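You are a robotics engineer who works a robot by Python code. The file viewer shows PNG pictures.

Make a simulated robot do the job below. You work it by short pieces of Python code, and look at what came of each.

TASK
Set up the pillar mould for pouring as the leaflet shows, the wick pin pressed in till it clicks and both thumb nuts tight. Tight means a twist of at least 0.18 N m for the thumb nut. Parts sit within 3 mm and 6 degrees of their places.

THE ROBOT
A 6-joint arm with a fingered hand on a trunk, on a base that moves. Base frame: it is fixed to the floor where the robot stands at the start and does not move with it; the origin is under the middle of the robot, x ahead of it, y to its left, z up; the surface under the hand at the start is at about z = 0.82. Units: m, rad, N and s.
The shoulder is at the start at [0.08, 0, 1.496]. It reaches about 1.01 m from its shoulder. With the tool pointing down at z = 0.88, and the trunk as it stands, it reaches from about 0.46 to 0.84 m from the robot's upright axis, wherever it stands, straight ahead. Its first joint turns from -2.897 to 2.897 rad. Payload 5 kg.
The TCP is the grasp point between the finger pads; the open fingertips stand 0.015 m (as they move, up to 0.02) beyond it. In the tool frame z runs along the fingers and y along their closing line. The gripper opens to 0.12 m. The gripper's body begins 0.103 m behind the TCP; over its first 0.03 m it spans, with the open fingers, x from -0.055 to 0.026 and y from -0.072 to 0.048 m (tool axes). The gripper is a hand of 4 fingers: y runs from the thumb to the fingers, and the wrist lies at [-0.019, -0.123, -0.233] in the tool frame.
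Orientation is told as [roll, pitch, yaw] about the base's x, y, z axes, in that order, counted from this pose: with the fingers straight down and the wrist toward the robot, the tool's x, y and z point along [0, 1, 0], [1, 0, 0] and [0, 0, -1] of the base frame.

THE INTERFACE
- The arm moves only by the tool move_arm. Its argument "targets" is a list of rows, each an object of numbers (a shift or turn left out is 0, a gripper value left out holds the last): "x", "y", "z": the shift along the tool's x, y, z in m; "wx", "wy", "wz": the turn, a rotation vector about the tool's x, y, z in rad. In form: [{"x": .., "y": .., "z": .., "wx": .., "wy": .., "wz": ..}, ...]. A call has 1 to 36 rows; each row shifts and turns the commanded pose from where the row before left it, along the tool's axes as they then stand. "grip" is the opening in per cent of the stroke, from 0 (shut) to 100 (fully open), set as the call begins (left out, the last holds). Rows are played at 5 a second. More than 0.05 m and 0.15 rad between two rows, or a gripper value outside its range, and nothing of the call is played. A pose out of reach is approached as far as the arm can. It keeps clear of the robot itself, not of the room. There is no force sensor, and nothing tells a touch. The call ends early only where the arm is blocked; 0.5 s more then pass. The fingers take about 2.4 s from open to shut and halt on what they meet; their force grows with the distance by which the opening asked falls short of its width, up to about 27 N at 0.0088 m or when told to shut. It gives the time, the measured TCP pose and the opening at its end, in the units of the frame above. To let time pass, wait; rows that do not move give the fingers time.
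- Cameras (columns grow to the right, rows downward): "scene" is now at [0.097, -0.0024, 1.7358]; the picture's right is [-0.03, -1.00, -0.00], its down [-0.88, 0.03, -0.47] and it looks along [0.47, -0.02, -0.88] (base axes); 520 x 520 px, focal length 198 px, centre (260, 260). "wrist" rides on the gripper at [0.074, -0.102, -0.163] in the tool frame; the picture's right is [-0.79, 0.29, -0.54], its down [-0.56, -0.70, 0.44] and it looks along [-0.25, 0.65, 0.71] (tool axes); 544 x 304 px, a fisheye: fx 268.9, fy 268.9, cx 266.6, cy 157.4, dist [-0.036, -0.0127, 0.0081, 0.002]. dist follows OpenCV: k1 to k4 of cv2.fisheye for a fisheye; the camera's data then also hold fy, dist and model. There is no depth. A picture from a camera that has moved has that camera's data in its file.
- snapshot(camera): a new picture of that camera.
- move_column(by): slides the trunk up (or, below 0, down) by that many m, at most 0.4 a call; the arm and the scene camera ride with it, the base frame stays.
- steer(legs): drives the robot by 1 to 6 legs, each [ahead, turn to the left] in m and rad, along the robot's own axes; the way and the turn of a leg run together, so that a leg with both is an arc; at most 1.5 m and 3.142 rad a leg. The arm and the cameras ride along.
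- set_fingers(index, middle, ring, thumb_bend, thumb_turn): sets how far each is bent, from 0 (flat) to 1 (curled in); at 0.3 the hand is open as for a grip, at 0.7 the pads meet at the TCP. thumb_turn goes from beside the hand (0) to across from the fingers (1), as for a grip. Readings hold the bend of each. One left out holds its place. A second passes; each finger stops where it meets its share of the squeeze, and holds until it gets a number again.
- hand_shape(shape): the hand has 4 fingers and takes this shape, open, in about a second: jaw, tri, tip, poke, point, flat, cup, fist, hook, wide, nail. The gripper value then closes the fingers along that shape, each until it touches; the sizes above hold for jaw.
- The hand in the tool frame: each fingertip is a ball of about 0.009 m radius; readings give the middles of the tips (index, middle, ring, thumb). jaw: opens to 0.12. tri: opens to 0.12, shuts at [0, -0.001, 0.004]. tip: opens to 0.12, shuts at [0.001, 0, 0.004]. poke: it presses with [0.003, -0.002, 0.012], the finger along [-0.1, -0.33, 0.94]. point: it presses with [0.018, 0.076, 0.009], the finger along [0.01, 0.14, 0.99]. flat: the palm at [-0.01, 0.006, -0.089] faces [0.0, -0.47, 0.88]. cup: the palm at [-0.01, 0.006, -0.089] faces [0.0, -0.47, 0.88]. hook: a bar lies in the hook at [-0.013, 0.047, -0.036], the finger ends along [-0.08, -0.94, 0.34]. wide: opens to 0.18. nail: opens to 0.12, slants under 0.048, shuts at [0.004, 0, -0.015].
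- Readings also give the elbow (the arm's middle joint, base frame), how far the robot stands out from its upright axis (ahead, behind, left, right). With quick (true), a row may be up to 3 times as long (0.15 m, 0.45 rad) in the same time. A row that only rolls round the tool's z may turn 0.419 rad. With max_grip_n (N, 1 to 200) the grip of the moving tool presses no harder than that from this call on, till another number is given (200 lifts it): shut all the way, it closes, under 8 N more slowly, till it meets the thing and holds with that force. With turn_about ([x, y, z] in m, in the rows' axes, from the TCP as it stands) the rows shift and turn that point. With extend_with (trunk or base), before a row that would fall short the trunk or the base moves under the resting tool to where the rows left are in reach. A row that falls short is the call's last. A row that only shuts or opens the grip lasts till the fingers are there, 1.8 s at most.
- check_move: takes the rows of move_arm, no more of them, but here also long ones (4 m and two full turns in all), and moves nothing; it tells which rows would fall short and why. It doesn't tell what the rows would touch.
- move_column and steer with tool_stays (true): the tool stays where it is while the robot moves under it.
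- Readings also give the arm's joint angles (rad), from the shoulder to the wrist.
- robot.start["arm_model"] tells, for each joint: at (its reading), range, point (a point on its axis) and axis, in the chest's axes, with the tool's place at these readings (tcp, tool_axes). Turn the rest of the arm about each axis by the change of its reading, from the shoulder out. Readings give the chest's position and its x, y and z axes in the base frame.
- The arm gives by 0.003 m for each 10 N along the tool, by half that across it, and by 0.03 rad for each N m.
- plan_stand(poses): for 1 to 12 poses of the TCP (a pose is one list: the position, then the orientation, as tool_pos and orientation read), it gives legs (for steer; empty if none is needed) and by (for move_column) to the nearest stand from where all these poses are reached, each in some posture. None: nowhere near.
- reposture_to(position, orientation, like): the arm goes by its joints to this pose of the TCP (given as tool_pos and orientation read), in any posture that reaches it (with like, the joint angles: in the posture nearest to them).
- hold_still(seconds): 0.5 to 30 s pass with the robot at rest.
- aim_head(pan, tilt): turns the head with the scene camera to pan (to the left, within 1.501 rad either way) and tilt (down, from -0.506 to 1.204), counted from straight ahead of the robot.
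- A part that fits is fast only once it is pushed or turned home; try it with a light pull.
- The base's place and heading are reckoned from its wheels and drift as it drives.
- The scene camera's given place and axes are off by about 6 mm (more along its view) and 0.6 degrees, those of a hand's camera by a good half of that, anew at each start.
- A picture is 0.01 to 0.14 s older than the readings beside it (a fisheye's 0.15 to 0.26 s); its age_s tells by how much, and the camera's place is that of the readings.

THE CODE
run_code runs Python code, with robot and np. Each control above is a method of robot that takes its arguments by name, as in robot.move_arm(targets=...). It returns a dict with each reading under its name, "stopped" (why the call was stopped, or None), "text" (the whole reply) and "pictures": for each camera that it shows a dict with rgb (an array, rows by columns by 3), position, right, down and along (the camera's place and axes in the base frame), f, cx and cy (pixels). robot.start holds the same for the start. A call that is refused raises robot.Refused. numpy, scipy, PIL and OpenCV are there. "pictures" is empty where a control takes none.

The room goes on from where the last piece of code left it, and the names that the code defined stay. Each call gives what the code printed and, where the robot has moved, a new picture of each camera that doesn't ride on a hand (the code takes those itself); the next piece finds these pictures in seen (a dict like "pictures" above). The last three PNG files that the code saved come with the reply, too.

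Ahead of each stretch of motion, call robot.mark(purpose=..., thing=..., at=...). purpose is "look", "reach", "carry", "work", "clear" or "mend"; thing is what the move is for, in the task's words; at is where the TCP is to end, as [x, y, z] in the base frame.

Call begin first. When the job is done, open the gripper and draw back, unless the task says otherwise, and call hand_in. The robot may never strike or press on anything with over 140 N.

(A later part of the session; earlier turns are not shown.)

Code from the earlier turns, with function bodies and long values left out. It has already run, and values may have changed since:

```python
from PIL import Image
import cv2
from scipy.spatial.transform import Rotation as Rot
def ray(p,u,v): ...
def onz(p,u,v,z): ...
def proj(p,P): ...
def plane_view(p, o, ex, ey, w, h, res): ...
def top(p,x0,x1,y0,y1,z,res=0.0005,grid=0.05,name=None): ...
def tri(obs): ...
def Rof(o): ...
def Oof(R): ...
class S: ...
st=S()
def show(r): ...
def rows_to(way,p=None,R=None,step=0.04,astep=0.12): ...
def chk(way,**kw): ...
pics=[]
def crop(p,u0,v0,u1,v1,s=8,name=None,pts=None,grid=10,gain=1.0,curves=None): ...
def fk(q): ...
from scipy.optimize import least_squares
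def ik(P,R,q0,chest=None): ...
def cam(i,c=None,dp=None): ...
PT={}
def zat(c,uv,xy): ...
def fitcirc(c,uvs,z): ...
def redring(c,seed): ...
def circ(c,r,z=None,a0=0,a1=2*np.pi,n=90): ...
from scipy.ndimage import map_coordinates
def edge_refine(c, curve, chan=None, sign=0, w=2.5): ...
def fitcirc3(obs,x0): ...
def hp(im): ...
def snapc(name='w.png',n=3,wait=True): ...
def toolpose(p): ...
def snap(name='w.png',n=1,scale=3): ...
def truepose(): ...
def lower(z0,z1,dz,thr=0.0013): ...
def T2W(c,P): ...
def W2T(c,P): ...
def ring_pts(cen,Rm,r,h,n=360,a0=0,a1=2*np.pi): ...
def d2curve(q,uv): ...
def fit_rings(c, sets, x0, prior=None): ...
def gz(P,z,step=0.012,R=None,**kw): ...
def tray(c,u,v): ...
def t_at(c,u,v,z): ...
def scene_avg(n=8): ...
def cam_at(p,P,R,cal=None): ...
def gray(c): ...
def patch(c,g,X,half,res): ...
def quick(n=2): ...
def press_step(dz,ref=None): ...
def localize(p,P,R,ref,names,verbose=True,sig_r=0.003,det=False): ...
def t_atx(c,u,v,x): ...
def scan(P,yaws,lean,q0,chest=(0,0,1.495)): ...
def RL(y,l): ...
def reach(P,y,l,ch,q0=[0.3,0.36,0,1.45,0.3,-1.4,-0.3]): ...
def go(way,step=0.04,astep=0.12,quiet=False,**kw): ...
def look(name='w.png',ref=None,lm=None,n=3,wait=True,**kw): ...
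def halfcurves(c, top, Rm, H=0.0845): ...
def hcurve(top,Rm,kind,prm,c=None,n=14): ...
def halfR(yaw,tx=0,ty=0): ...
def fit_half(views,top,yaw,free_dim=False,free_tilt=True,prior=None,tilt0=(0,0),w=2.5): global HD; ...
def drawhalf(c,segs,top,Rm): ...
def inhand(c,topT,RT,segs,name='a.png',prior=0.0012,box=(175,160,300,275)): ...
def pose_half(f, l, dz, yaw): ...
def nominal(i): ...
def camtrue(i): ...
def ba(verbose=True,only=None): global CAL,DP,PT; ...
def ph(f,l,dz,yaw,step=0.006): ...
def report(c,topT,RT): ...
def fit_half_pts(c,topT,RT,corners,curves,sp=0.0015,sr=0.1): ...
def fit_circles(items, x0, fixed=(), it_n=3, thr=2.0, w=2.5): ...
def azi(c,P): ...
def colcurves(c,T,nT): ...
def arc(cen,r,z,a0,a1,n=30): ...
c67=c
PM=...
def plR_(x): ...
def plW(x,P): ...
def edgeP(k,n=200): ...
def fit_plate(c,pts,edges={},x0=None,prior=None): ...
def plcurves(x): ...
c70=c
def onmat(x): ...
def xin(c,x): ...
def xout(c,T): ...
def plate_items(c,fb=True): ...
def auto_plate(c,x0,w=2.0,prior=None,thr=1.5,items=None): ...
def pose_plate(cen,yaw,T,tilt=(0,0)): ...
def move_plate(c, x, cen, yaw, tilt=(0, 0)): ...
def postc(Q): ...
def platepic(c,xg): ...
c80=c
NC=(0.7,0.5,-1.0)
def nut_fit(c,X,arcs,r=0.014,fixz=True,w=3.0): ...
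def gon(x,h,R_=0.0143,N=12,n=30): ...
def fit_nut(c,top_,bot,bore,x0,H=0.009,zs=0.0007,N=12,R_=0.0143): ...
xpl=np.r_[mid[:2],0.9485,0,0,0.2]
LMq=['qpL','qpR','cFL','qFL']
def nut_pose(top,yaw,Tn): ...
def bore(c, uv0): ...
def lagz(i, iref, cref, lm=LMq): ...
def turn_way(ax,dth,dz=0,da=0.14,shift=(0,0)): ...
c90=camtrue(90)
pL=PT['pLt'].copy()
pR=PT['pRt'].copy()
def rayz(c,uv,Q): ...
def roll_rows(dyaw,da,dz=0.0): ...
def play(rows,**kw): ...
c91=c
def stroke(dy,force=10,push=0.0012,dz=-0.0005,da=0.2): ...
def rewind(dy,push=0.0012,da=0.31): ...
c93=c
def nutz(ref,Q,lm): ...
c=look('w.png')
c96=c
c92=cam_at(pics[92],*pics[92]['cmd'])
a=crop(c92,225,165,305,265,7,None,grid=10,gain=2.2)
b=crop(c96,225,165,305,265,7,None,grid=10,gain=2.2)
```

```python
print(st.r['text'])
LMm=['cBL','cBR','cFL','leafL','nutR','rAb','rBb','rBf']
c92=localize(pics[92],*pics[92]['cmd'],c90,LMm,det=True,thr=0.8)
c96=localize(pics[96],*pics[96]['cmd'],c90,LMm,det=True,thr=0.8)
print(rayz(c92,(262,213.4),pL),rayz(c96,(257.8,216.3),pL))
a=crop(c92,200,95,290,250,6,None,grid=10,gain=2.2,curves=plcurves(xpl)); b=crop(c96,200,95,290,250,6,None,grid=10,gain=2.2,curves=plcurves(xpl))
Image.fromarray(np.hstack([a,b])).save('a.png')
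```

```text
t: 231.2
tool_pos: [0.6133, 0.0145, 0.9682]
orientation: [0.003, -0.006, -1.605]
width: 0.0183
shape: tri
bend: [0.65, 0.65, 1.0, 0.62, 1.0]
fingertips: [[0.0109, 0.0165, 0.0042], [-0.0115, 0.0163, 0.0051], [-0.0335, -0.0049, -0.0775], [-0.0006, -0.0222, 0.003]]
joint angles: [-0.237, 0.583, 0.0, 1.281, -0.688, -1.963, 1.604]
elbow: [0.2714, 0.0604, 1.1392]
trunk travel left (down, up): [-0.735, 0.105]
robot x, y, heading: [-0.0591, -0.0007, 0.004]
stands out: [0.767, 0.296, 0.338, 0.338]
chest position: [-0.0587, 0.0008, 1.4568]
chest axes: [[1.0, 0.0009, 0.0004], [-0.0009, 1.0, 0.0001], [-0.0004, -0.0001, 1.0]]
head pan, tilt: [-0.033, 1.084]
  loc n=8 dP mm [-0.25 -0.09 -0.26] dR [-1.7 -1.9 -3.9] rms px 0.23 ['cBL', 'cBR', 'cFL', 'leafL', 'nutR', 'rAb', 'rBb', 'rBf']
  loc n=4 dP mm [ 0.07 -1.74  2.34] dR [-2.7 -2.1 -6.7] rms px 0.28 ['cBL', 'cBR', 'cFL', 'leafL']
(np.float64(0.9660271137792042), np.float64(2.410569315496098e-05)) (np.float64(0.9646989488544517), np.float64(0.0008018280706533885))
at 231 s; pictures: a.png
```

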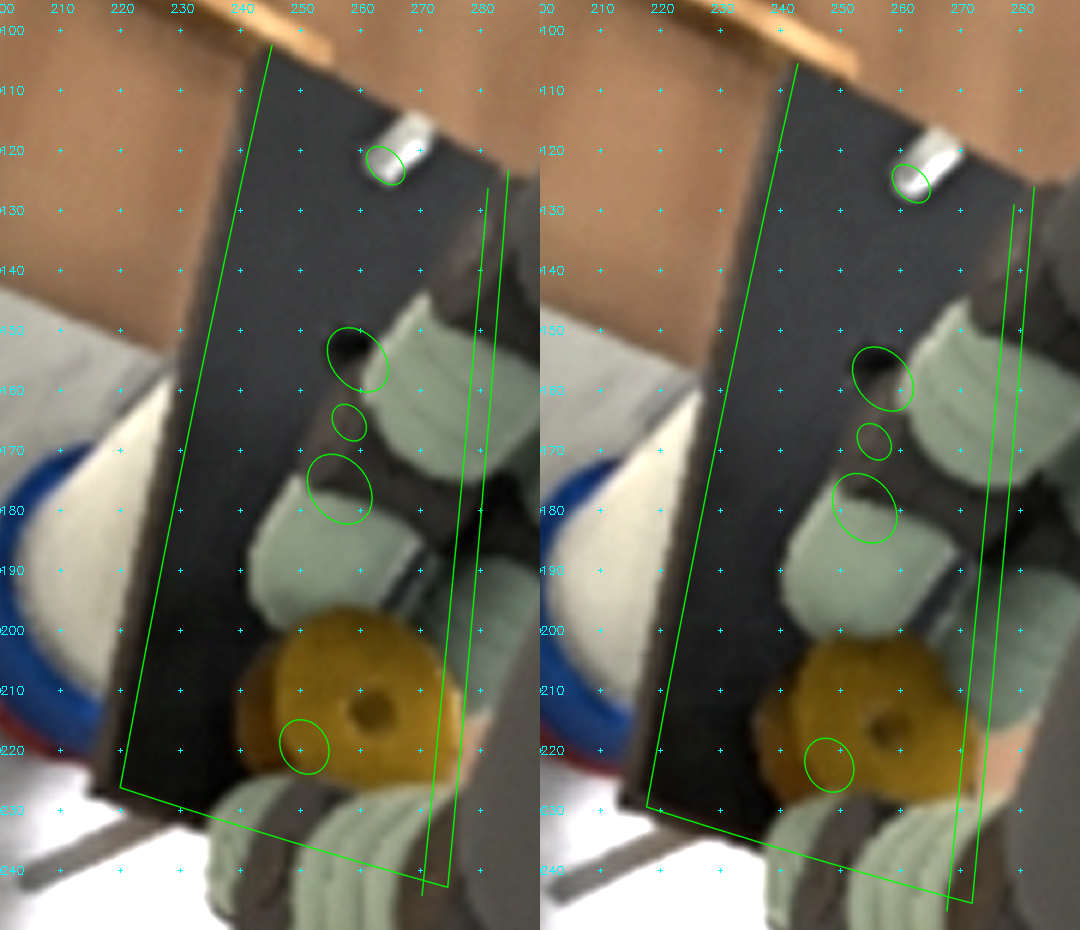

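```python
def relpose(p0,p1,c0,mask=None):
    # small camera motion between two wrist pictures from tracked points (far points give the rotation)
    g0=cv2.cvtColor(p0['rgb'],cv2.COLOR_RGB2GRAY); g1=cv2.cvtColor(p1['rgb'],cv2.COLOR_RGB2GRAY)
    g1=np.clip(g1*(g0[mask>0].mean()/g1[mask>0].mean()),0,255).astype(np.uint8)
    q=cv2.goodFeaturesToTrack(g0,300,0.01,5,mask=mask)
    q1,ok,_=cv2.calcOpticalFlowPyrLK(g0,g1,q,None,winSize=(13,13),maxLevel=2)
    q=q[ok[:,0]>0,0].astype(float); q1=q1[ok[:,0]>0,0].astype(float)
    X=[]
    for u,v in q:
        d=np.ravel(ray(c0,u,v)); o=c0['position']; t=(0.83-o[2])/d[2] if d[2]<-0.05 else 3
        Y=o+t*d
        if not(0.37<Y@np.array([0.98,0.197,0])<1.05 and -1.2<Y@np.array([-0.197,0.98,0])<0.22): Y=o+2.0*d
        X.append(Y)
    X=np.array(X); P,R=c0['tool_pos'],c0['tool_R']; b=proj(cam_at(p0,P,R),X)
    def f(x): return ((proj(cam_at(p0,P+x[:3],Rot.from_rotvec(x[3:]).as_matrix()@R),X)-b)-(q1-q)).ravel()/0.1
    s=least_squares(f,np.zeros(6),x_scale=1e-3,loss='cauchy')
    print('rel dP mm',np.round(s.x[:3]*1e3,2),'dR mrad',np.round(s.x[3:]*1e3,2),'n',len(X),'med res %.2f'%(np.median(np.abs(s.fun))*0.1),'sd',np.round(np.sqrt(np.diag(np.linalg.inv(s.jac.T@s.jac)))*1e3,2))
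    return s.x
MASK=np.zeros((304,544),np.uint8); cv2.circle(MASK,(267,157),262,255,-1)
cv2.fillPoly(MASK,[np.array([(222,304),(222,170),(250,130),(325,75),(380,75),(520,150),(544,150),(544,304)])],0); MASK[:6]=0; MASK[-6:]=0
r=play([{}],grip=33,max_grip_n=200)
c=look('w.png'); print(st.r['tool_pos'],st.r['orientation'],st.r['joint angles'])
relpose(pics[96],pics[97],c96,MASK)
c97=localize(pics[97],*pics[97]['cmd'],c90,LMm,det=True,thr=0.8)
x=nut_fit(c97,np.r_[pL[:2],0.9643],[(-1.6-2.0,-1.6+2.2)]); print(rayz(c97,proj(c97,x[:3]),pL))
crop(c97,200,165,305,265,9,'a.png',grid=10,gain=2.2,curves=[circ(pL,0.014,0.9643),circ(pL,0.003,0.9643)]);
```

```text
t 232.9 err mm [-0.2  0.6  2.6] ori [-0.002, -0.003, -1.603] cmd yaw -1.600 w 0.0398
pic 97
[0.6143, 0.0152, 0.9684] [-0.002, -0.003, -1.603] [-0.236, 0.586, 0.0, 1.276, -0.682, -1.965, 1.599]
rel dP mm [ 0.98  1.06 -0.08] dR mrad [3.24 5.33 3.71] n 162 med res 0.11 sd [0.07 0.06 0.17 0.31 0.3  0.09]
  loc n=7 dP mm [0.39 0.22 3.54] dR [-1.2  0.1 -3.4] rms px 0.23 ['cBL', 'cBR', 'leafL', 'nutR', 'rAb', 'rBb', 'rBf']
[0.6128 0.0134 0.9643 0.0138] rms 0.43 52
(np.float64(0.9658738851239779), np.float64(0.00011174944523551473))
at 233 s; pictures: scene, w.png, a.png
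```

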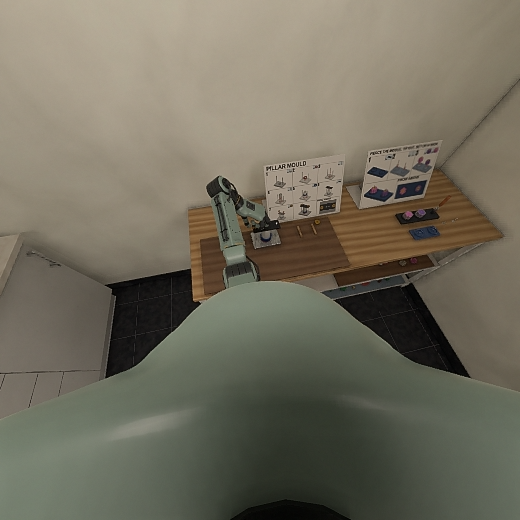

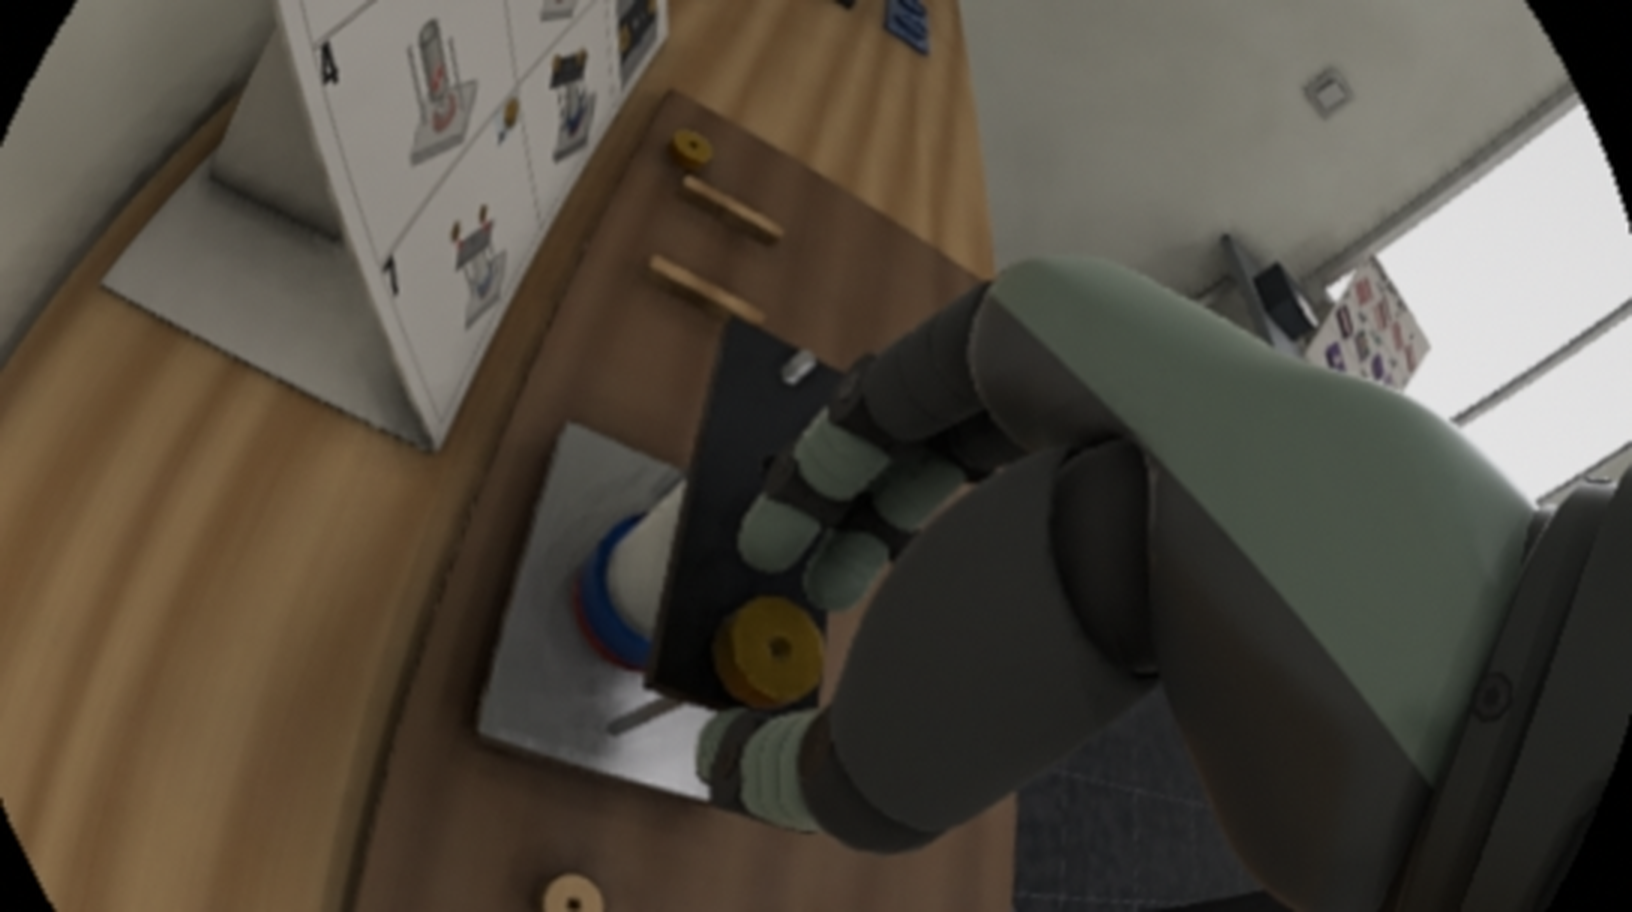

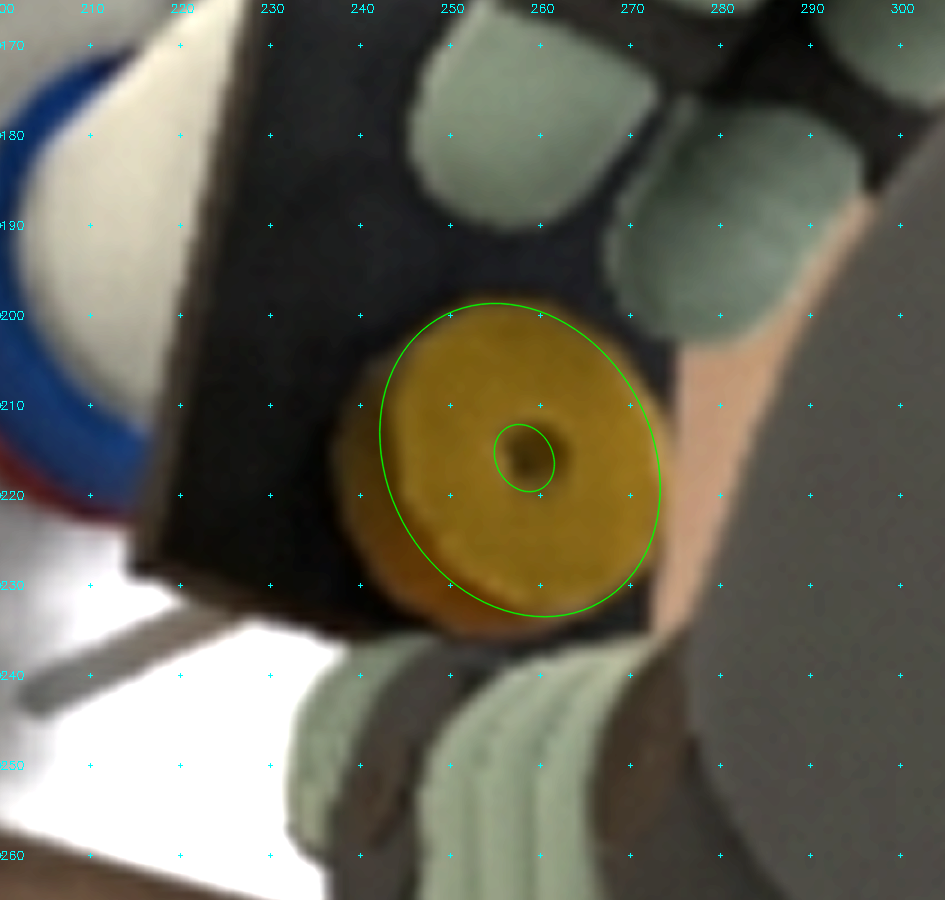

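```python
c95=localize(pics[95],*pics[95]['cmd'],c91,LMq,thr=0.75,sig_p=[0.001,0.001,0.003])
pts=[plW(xpl,PM[k]) for k in ('BL','FL','BR','FR','pL','pR','C')]+[pR,PT['cFL'],PT['cBL'],PT['cBR']]
crop(c95,160,175,290,304,8,'a.png',grid=5,gain=2.6,pts=pts);
crop(c97,205,95,295,240,7,'b.png',grid=5,gain=2.6,pts=pts);
crop(c80,145,160,260,245,9,'c.png',grid=5,gain=2.6,pts=pts);
```

```text
loc n=3 dP mm [-1.03  0.92  1.82] dR [1.1 3.1 2.1] rms px 0.30
at 233 s; pictures: a.png, b.png, c.png
```

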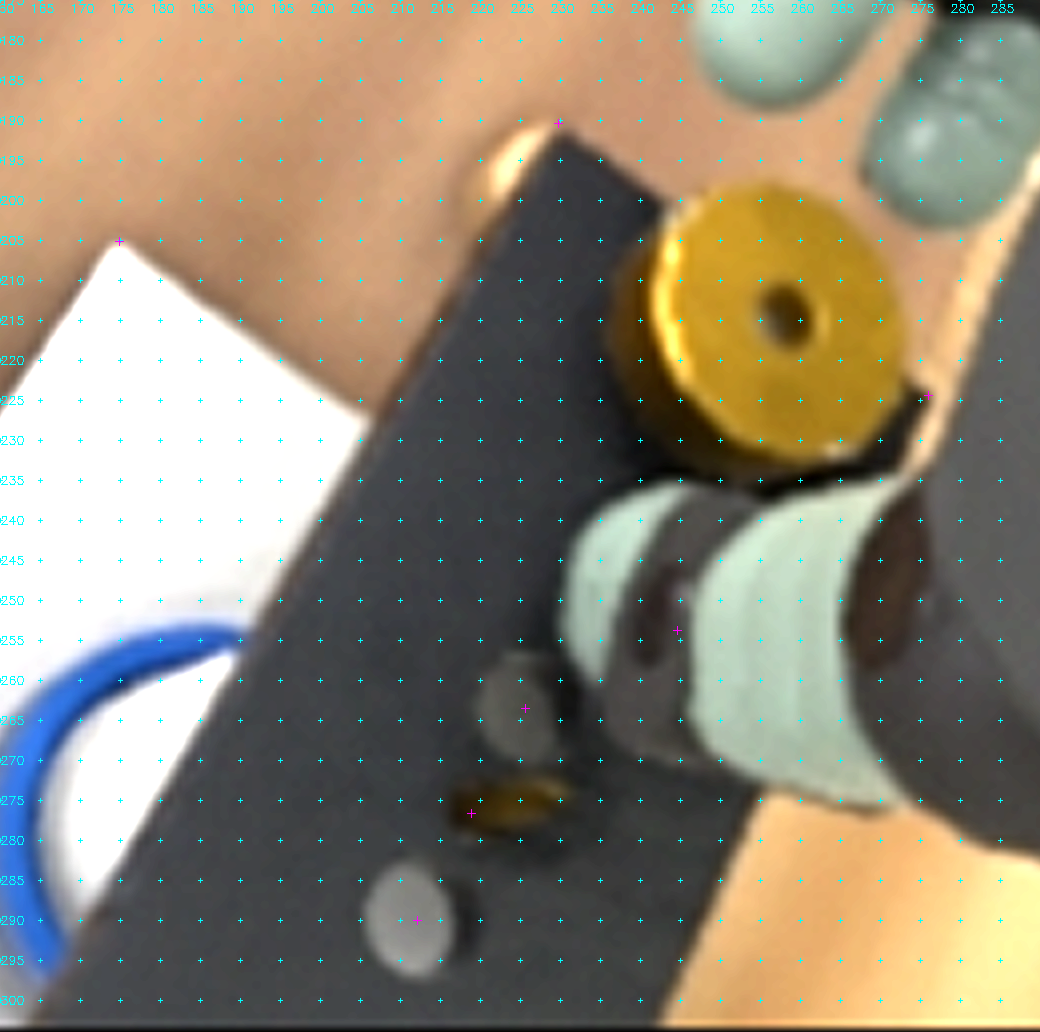

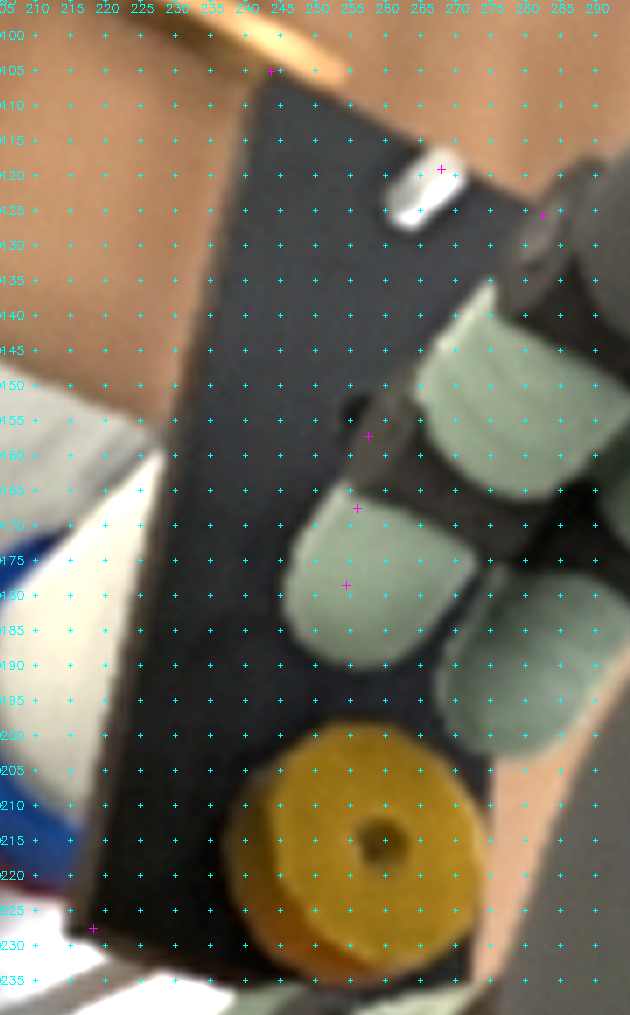

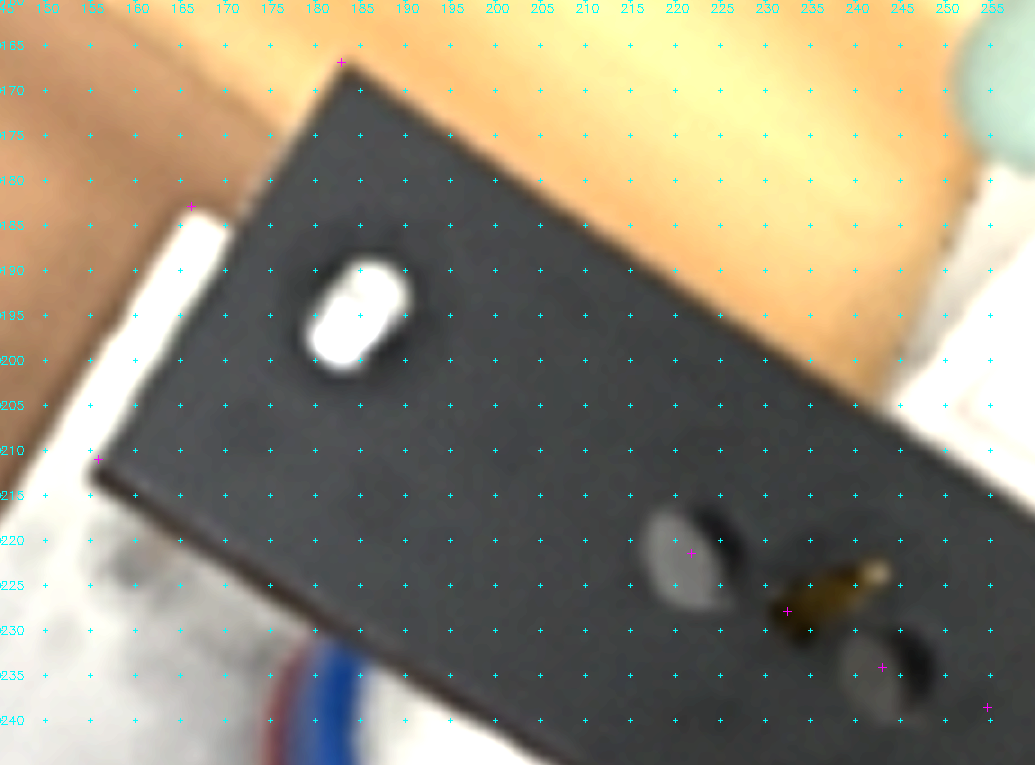

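```python
def loc_pts(i,obs,sig_p=0.003,sig_r=0.004):
    P,R=pics[i]['cmd']
    def f(x):
        cc=cam_at(pics[i],P+x[:3],Rot.from_rotvec(x[3:]).as_matrix()@R)
        return np.concatenate([(proj(cc,X)-uv)/0.35 for X,uv in obs]+[x[:3]/sig_p,x[3:]/sig_r])
    s=least_squares(f,np.zeros(6),x_scale=1e-3); print('loc',np.round(s.x*1e3,2),np.round(s.fun[:-6]*0.35,1))
    return cam_at(pics[i],P+s.x[:3],Rot.from_rotvec(s.x[3:]).as_matrix()@R)
W_=lambda k:plW(xpl,PM[k])
k95=loc_pts(95,[(W_('FL'),(229.9,190.8)),(W_('BL'),(276,224.5)),(W_('pL'),(226,263.7)),(W_('pR'),(212.5,290.2)),(PT['cFL'],(174.8,205.0))])
k97=loc_pts(97,[(W_('BR'),(243.3,105.0)),(W_('BL'),(218.7,227.3)),(pR,(268.3,119.0)),(PT['cBR'],tuple(proj(c97,PT['cBR']))),(PT['cBL'],tuple(proj(c97,PT['cBL']))),(PT['nutR'],tuple(proj(c97,PT['nutR'])))])
print(tri([(k95,258.0,214.7),(k97,259.6,215.7)]), rayz(k95,(258,214.7),pL),rayz(k97,(259.6,215.7),pL))
print(tri([(c95,258.0,214.7),(c97,259.6,215.7)]))
# nut on the mat, relative to the mat: look at its lower part from the side views
a=crop(c70,95,42,135,92,12,None,grid=5,gain=3.0,curves=[circ(PT['nutL'],0.014,0.8471-0.010,2.6,5.4),circ(PT['nutL'],0.008,0.8328,2.6,5.4)]); b=crop(c70,95,42,135,92,12,None,grid=0,gain=4.0)
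q=proj(c67,PT['nutL']).astype(int); d=crop(c67,q[0]-20,q[1]-15,q[0]+20,q[1]+35,12,None,grid=0,gain=4.0)
Image.fromarray(np.hstack([a,b,d])).save('a.png')
```

```text
loc [-1.42  0.7   2.3   0.42 -0.87 -0.6 ] [ 0.1 -0.1 -0.  -0.  -0.1  0.   0.   0.   0.1  0.1]
loc [ 0.35  0.29  3.05 -2.74 -0.25 -3.42] [ 0.5 -0.1 -0.2  0.1 -0.2 -0.   0.  -0.1  0.   0.  -0.   0. ]
(array([0.61288695, 0.01442956, 0.96512312]), [array([0.08, 0.25]), array([0.16, 0.2 ])]) (np.float64(0.9651253370023661), np.float64(0.0009055142204821565)) (np.float64(0.9654168882284524), np.float64(0.0004604290147885618))
(array([0.61296626, 0.01419046, 0.96542136]), [array([0.02, 0.08]), array([0.05, 0.06])])
at 233 s; pictures: a.png
```

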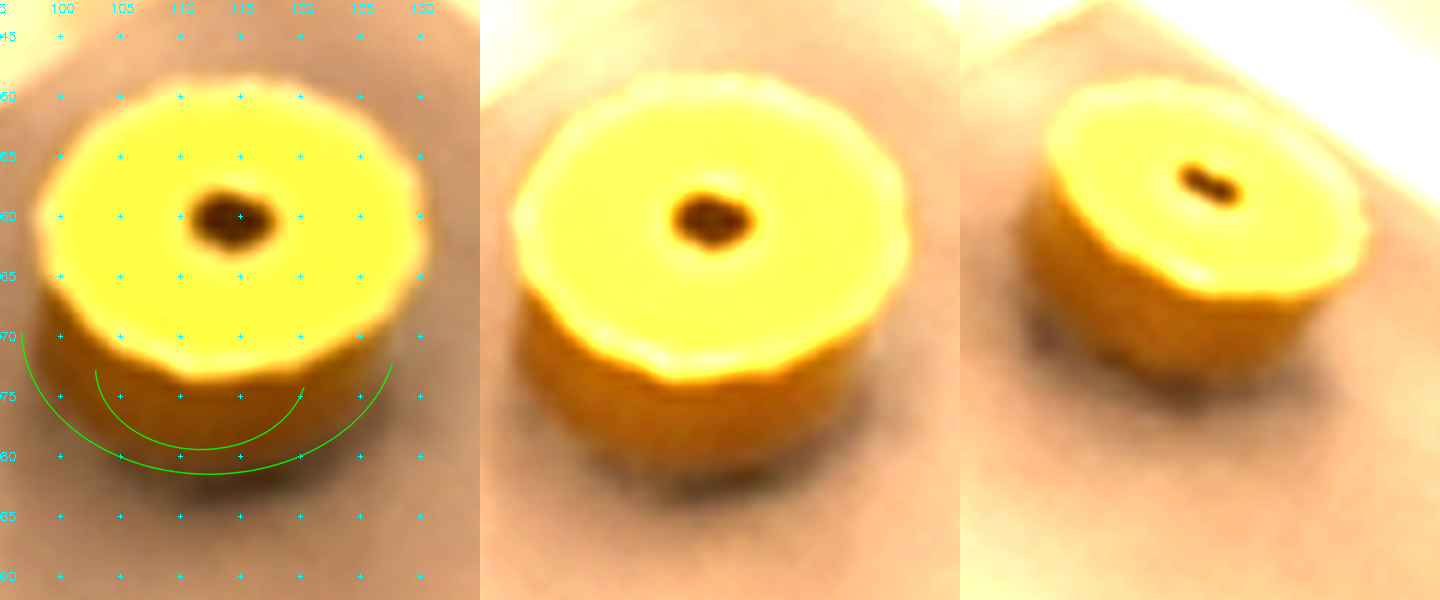

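```python
for i in (88,91,93,94,95):
    cc=localize(pics[i],*pics[i]['cmd'],k95,['qpL','qpR','cFL','qFL'],thr=0.75,sig_p=0.003,sig_r=0.003,det=True)
    x=nut_fit(cc,np.r_[pL[:2],0.9655],[(1.85-2.0,1.85+(3.5 if i>88 else 2.2))]); print(i,'z %.4f off %.4f'%rayz(cc,proj(cc,x[:3]),np.array([0.6129,0.0144,0])))
ims=[]
for i in (91,93,94,95):
    cc=cam_at(pics[i],*pics[i]['cmd']); ims.append(crop(cc,233,192,279,238,8,None,grid=0,gain=2.0))
Image.fromarray(np.vstack([np.hstack(ims[:2]),np.hstack(ims[2:])])).save('a.png')
```

```text
loc n=2 dP mm [-0.68 -0.21  2.34] dR [-1.1 -0.4  0.3] rms px 0.09 ['cFL', 'qFL']
[0.6138 0.0152 0.9655 0.0138] rms 0.51 52
88 z 0.9669 off 0.0006
  loc n=3 dP mm [-0.49  0.21  1.48] dR [-1.8 -3.6 -0.5] rms px 0.25 ['qpL', 'cFL', 'qFL']
[0.6131 0.0153 0.9655 0.0141] rms 0.36 51
91 z 0.9667 off 0.0001
  loc n=3 dP mm [-0.2   0.01  1.68] dR [-0.5 -4.  -0.2] rms px 0.25 ['qpL', 'cFL', 'qFL']
[0.6131 0.0147 0.9655 0.014 ] rms 0.46 51
93 z 0.9660 off 0.0001
  loc n=3 dP mm [-0.44  0.33  0.89] dR [-1.2 -3.4 -0.1] rms px 0.21 ['qpL', 'cFL', 'qFL']
[0.6127 0.014  0.9655 0.0138] rms 0.43 52
94 z 0.9650 off 0.0000
  loc n=3 dP mm [-1.37  0.88  2.02] dR [ 0.1 -0.1  0. ] rms px 0.04 ['qpL', 'cFL', 'qFL']
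[0.6125 0.014  0.9655 0.0136] rms 0.40 52
95 z 0.9648 off 0.0002
at 233 s; pictures: a.png
```

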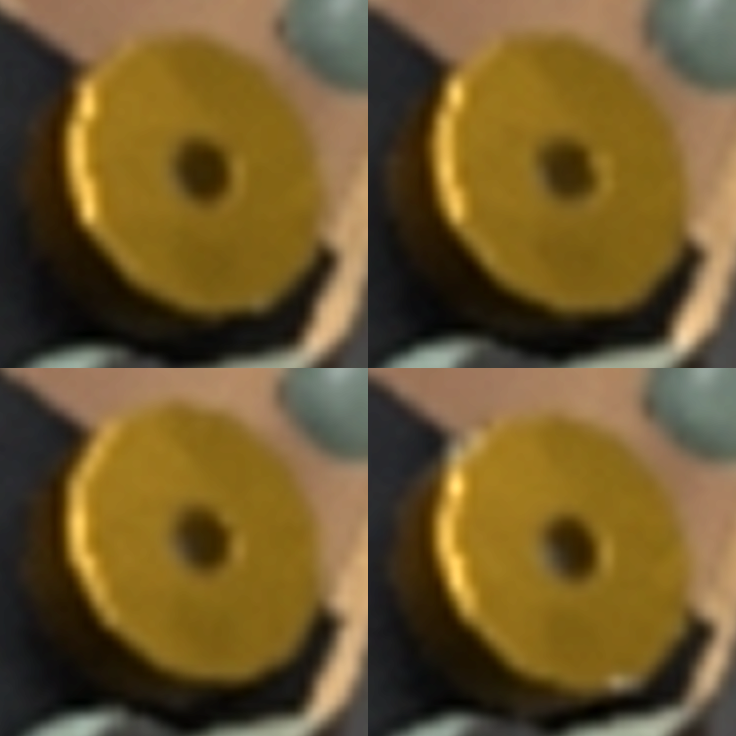

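```python
st.p=st.p+np.array([0.0,0.0003,0.0028])   # the commanded pose has drifted; resync my copy
NL=np.array([0.6129,0.0144,0.9649])
rows1,_,_=rows_to([(np.array([0.6127,0.0146,0.9650]),Rof([0,0,-1.48]))],astep=0.149)
r=play(rows1+roll_rows(1.08,0.3),grip=33)
c=look('w.png'); c98=c
x=nut_fit(c,np.r_[NL[:2],NL[2]],[(-0.4-2.0,-0.4+3.5)]); print('nut in tool',np.round(W2T(c,x[:3])*1e3,1)); 
x2=nut_fit(c,np.r_[NL[:2],NL[2]],[(-0.4-2.0,-0.4+3.5)],r=0.01385,fixz=False); print('nut in tool',np.round(W2T(c,x2[:3])*1e3,1))
crop(c,200,165,305,265,9,'a.png',grid=10,gain=2.2,curves=[circ(NL,0.014),circ(NL,0.003)]+plcurves(xpl));
```

```text
t 234.9 err mm [ 0.   0.4 -0.3] ori [-0.003, 0.007, -0.4] cmd yaw -0.400 w 0.0396
pic 98
[0.6133 0.0136 0.9649 0.0141] rms 0.29 49
nut in tool [-0.6  1.   0.1]
[0.6122 0.0155 0.9678 0.0138] rms 0.29 49
nut in tool [ 0.7 -0.8 -2.8]
at 235 s; pictures: scene, w.png, a.png
```

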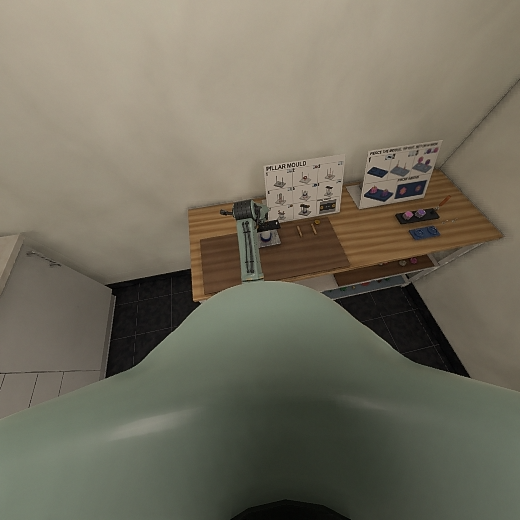

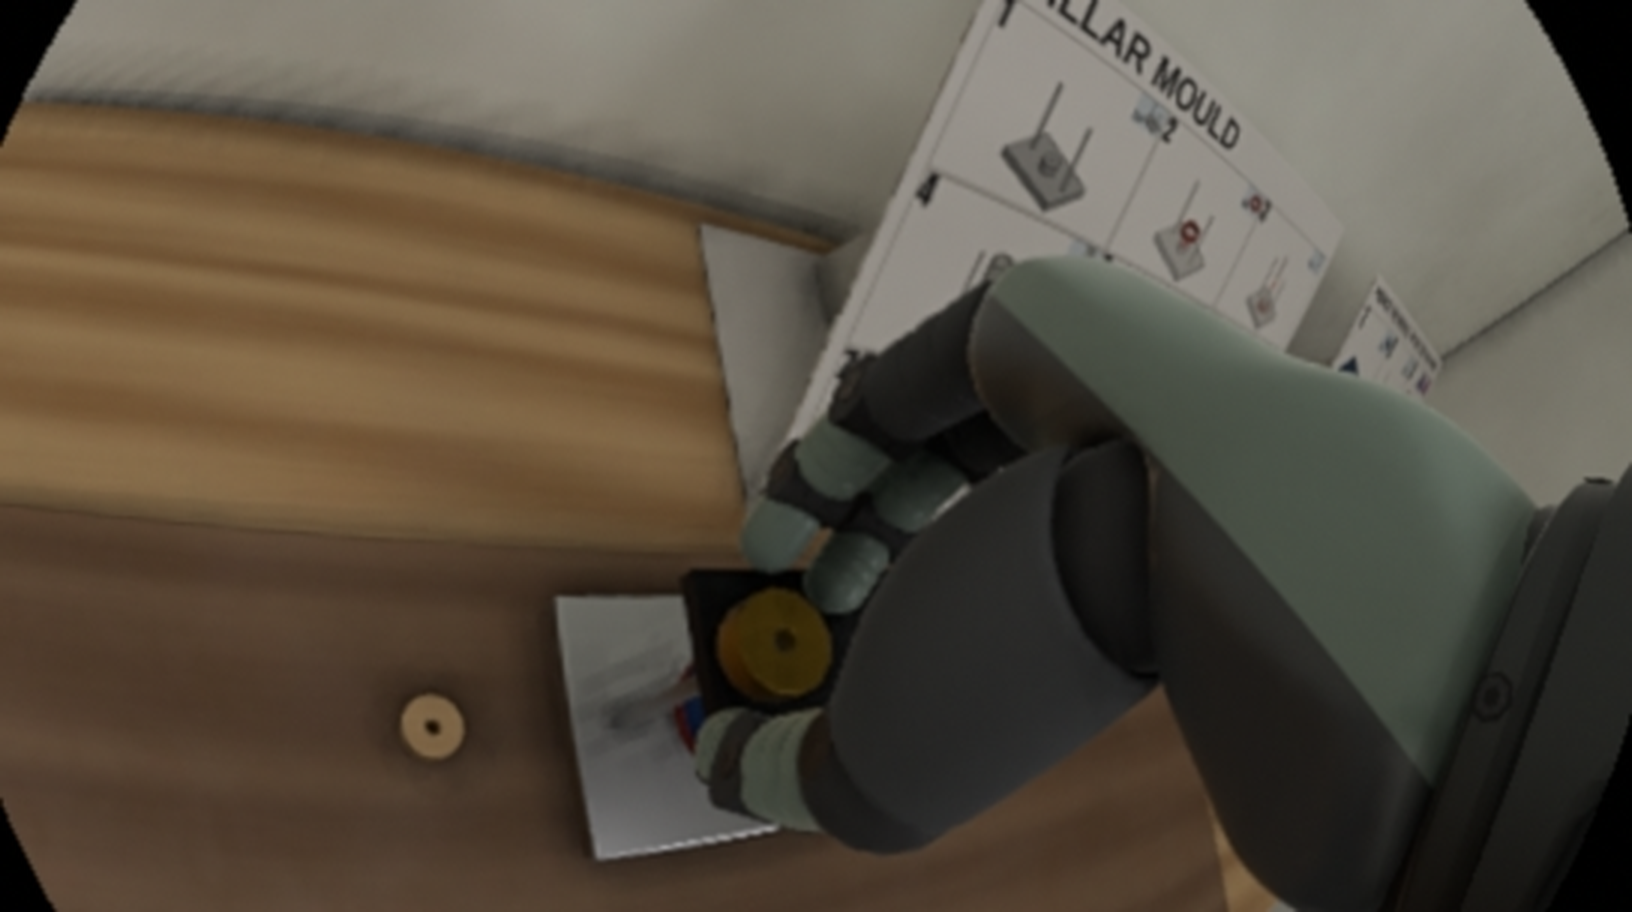

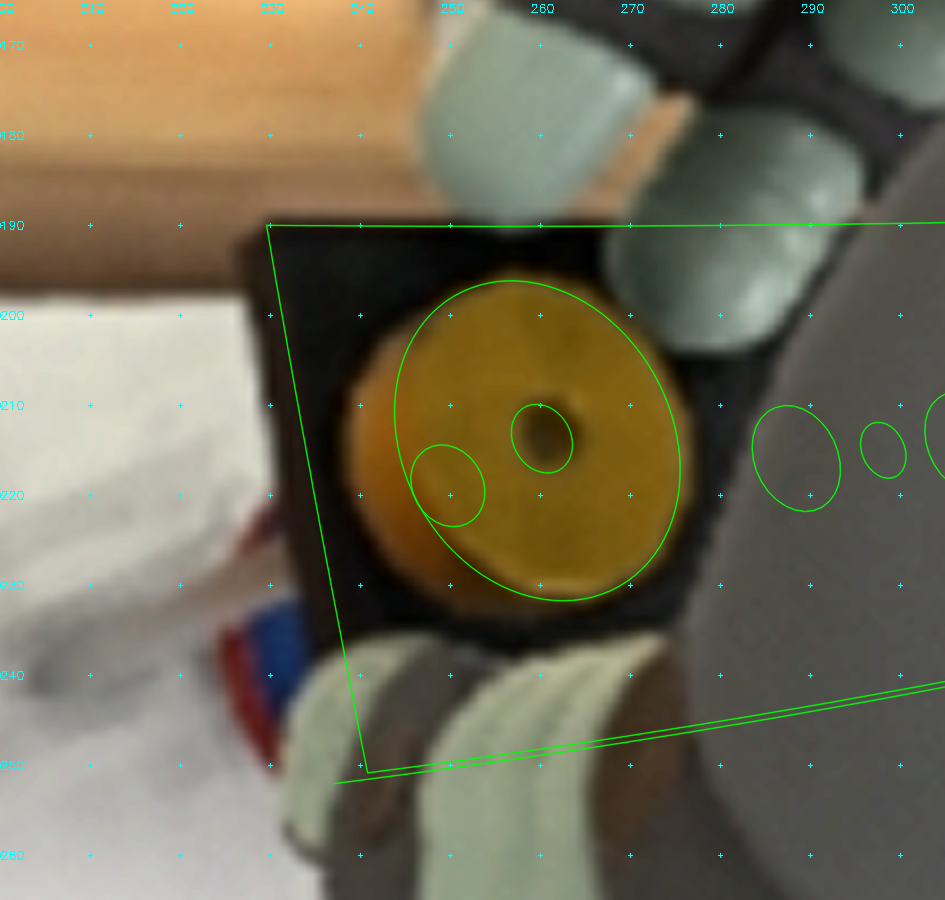

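```python
r=play([{}],grip=0,max_grip_n=18)
seq=[look('w.png')]; print(st.r['fingertips'],st.r['orientation'])
for da in (0.2,0.2,0.3):
    r=play(roll_rows(-da,0.1)); seq.append(look('w.png')); print(st.r['fingertips'],st.r['orientation'])
ims=[crop(cc,228,172,298,252,7,None,grid=10,gain=2.3) for cc in seq]
Image.fromarray(np.vstack([np.hstack(ims[:2]),np.hstack(ims[2:])])).save('a.png')
```

```text
t 237.1 err mm [ 0.4  0.6 -0.7] ori [0.0, 0.005, -0.403] cmd yaw -0.400 w 0.021
pic 99
[[0.012, 0.0176, 0.005], [-0.0123, 0.0169, 0.0039], [-0.0326, -0.007, -0.0757], [-0.0004, -0.0207, 0.0029]] [0.0, 0.005, -0.405]
t 238.4 err mm [ 1.2  2.6 -1.1] ori [0.006, 0.002, -0.601] cmd yaw -0.600 w 0.0203
pic 100
[[0.0109, 0.0169, 0.0043], [-0.0123, 0.0169, 0.0039], [-0.0324, -0.0053, -0.0768], [-0.0012, -0.0196, 0.0032]] [0.004, 0.001, -0.601]
t 239.6 err mm [ 1.3  2.2 -1. ] ori [0.0, 0.004, -0.806] cmd yaw -0.800 w 0.0204
pic 101
[[0.0109, 0.0169, 0.0043], [-0.0123, 0.0169, 0.0039], [-0.0324, -0.0053, -0.0768], [-0.0012, -0.0196, 0.0032]] [-0.002, 0.004, -0.806]
t 241.0 err mm [ 0.6  1.1 -0.7] ori [0.002, 0.003, -1.103] cmd yaw -1.100 w 0.0199
pic 102
[[0.0113, 0.016, 0.0042], [-0.0123, 0.0169, 0.0039], [-0.0324, -0.0053, -0.0768], [-0.0013, -0.0206, 0.0032]] [0.0, 0.003, -1.103]
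at 241 s; pictures: scene, w.png, a.png
```

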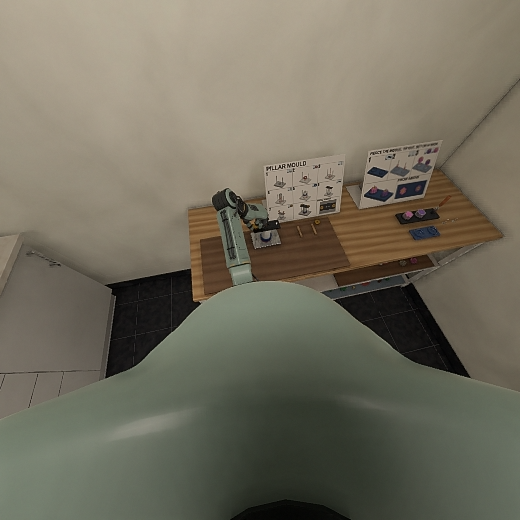

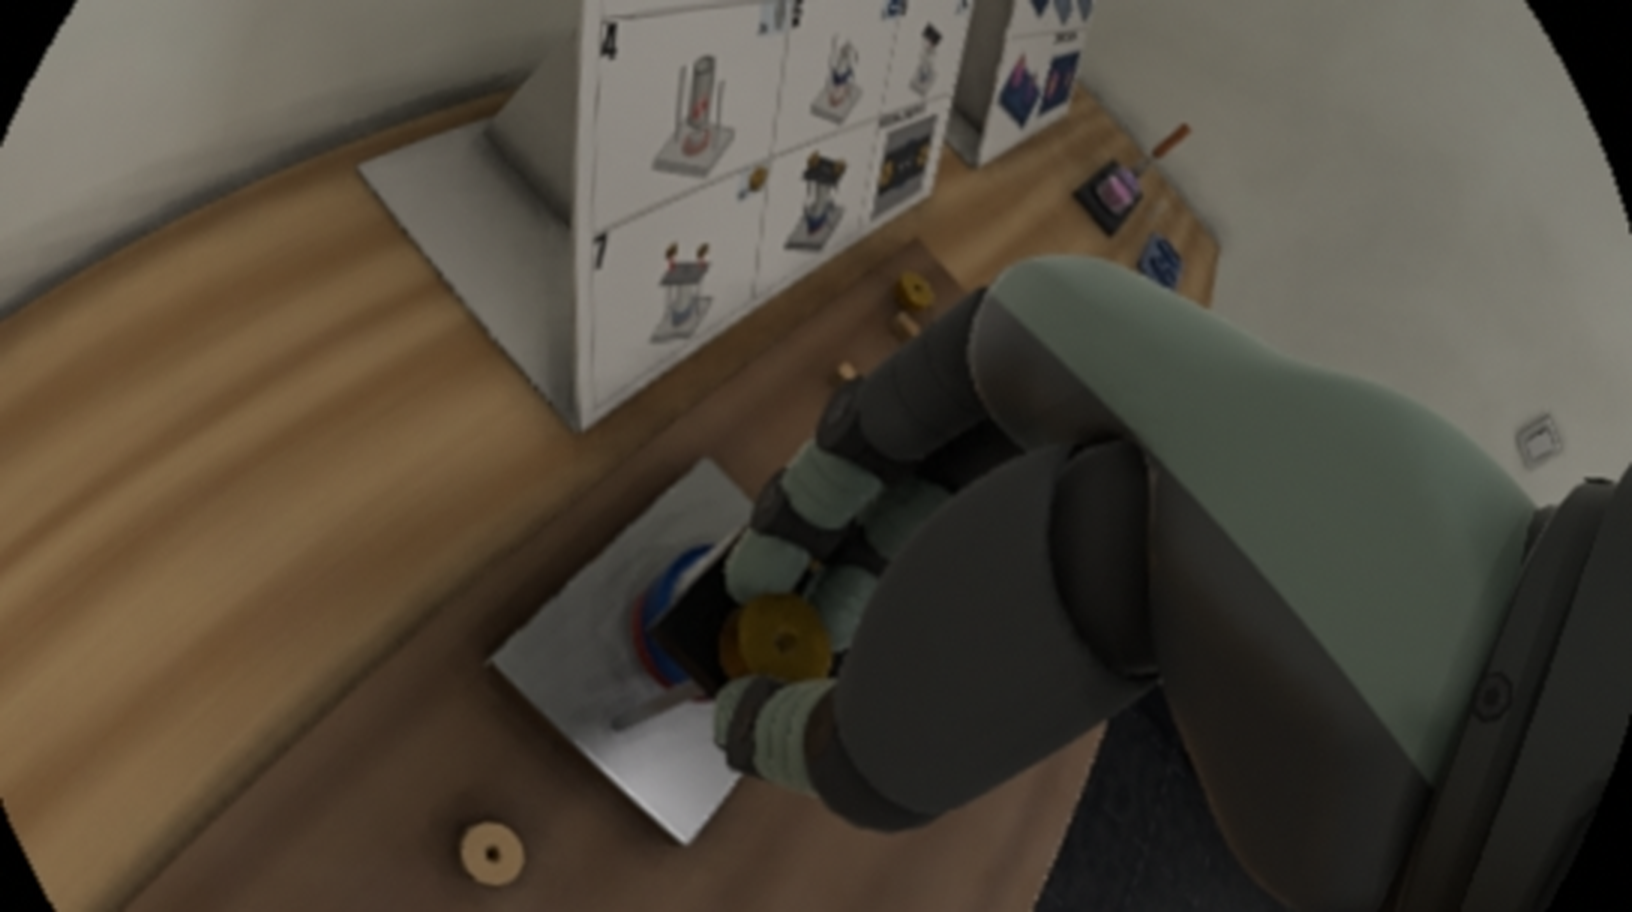

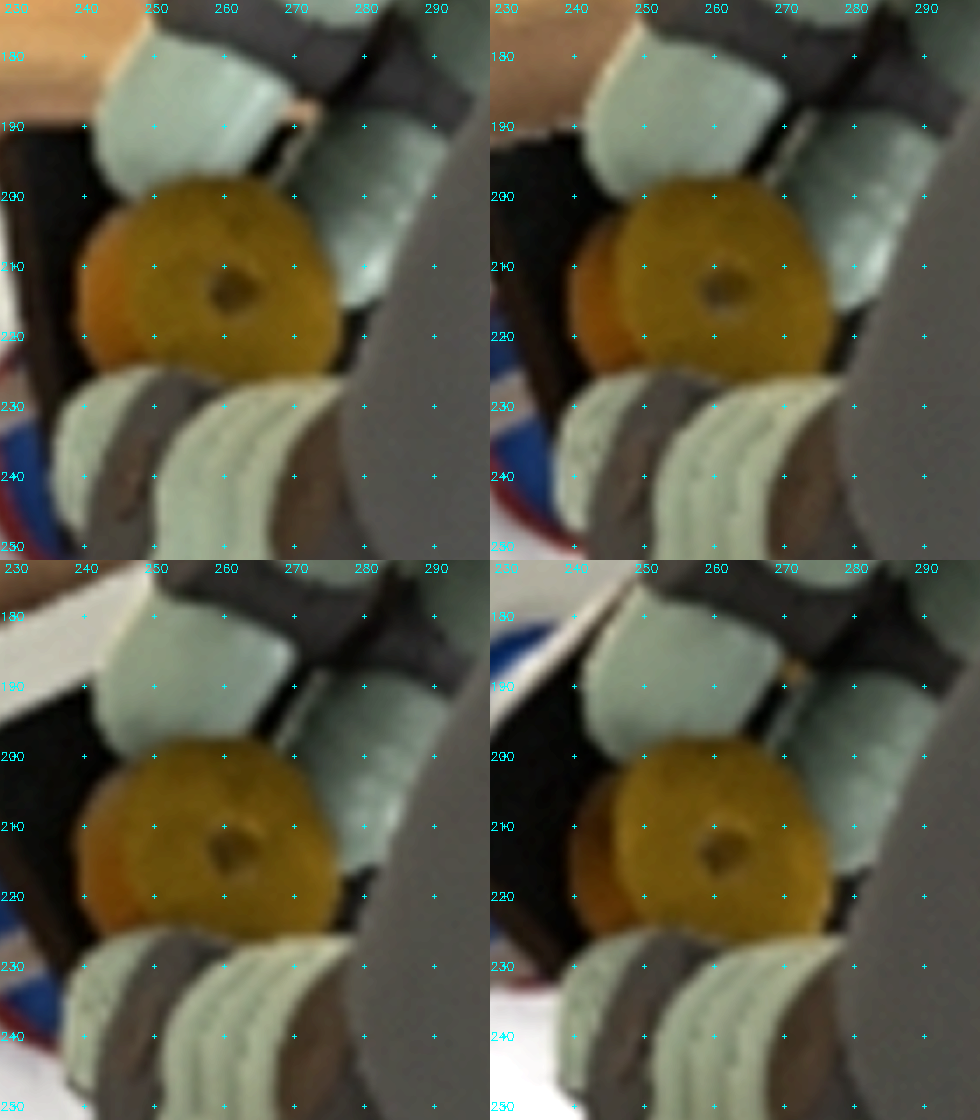

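```python
def profile(c,uv0,zt=0.0,a=np.radians(np.arange(-180,180,3.)),chan=NC):
    C=t_at(c,*uv0,zt); im=c['rgb'].astype(float)@np.array(chan); rr=np.arange(0.0115,0.0165,0.00005); out=[];sg=[]
    for t in a:
        q=proj(c,T2W(c,C+np.stack([rr*np.cos(t),rr*np.sin(t),0*rr],1))); v=map_coordinates(im,[q[:,1],q[:,0]],order=3); d=-np.gradient(v)
        k=d.argmax(); out.append(rr[k]); sg.append(d[k])
    return np.degrees(a),np.array(out)*1e3,np.array(sg)
import matplotlib
```

```text
Traceback (most recent call last):
  File "code151", line 7, in <module>
    import matplotlib
ModuleNotFoundError: No module named 'matplotlib'
at 241 s; pictures: none, as the robot has not moved
```

```python
def unwrap(c,uv0,zt=0.0,gain=2.5):
    C=t_at(c,*uv0,zt); a=np.radians(np.arange(-180,180,0.36)); rr=np.linspace(0.0175,0.0105,140)
    A,Rr=np.meshgrid(a,rr); X=C+np.stack([Rr*np.cos(A),Rr*np.sin(A),0*A],-1).reshape(-1,3)
    q=proj(c,T2W(c,X)).reshape(140,-1,2).astype(np.float32)
    im=cv2.remap(c['rgb'].astype(np.float32),q[...,0],q[...,1],cv2.INTER_CUBIC)
    im=np.clip(im*gain,0,255).astype(np.uint8)
    for d in range(-180,180,30): cv2.line(im,(int((d+180)/0.36),130),(int((d+180)/0.36),140),(0,255,255),1); cv2.putText(im,str(d),(int((d+180)/0.36)+2,138),0,0.35,(0,255,255),1)
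    return im
ims=[unwrap(cc,(261.4,213.4)) for cc in [c98]+seq]
Image.fromarray(np.vstack(ims)).save('a.png')
def shift(c0,c1,box):
    u0,v0,u1,v1=box; g0=c0['rgb'].astype(np.float32).mean(2); g1=c1['rgb'].astype(np.float32).mean(2)
    T_=g0[v0:v1,u0:u1]; I_=g1[v0-6:v1+6,u0-6:u1+6]; m=cv2.matchTemplate(I_,T_,cv2.TM_CCOEFF_NORMED); j,i=np.unravel_index(m.argmax(),m.shape)
    di=(m[j,i-1]-m[j,i+1])/2/(m[j,i-1]-2*m[j,i]+m[j,i+1]); dj=(m[j-1,i]-m[j+1,i])/2/(m[j-1,i]-2*m[j,i]+m[j+1,i])
    return np.round([i+di-6,j+dj-6,m[j,i]],2)
for cc in seq[1:]+[c96,c92,c90]: print('thumb',shift(seq[0],cc,(240,228,270,252)),'index',shift(seq[0],cc,(253,168,274,188)))
```

```text
thumb [1.32 0.36 0.97] index [-0.07  0.04  0.97]
thumb [ 1.06 -0.11  0.96] index [0.01 0.2  0.95]
thumb [1.25 0.06 0.95] index [0.77 0.95 0.94]
thumb [1.32 1.48 0.94] index [-0.9   0.97  0.95]
thumb [-0.92 -0.71  0.97] index [ 0.14 -0.2   0.94]
thumb [ 0.12 -1.35  0.96] index [-0.06 -1.09  0.93]
at 241 s; pictures: a.png
```

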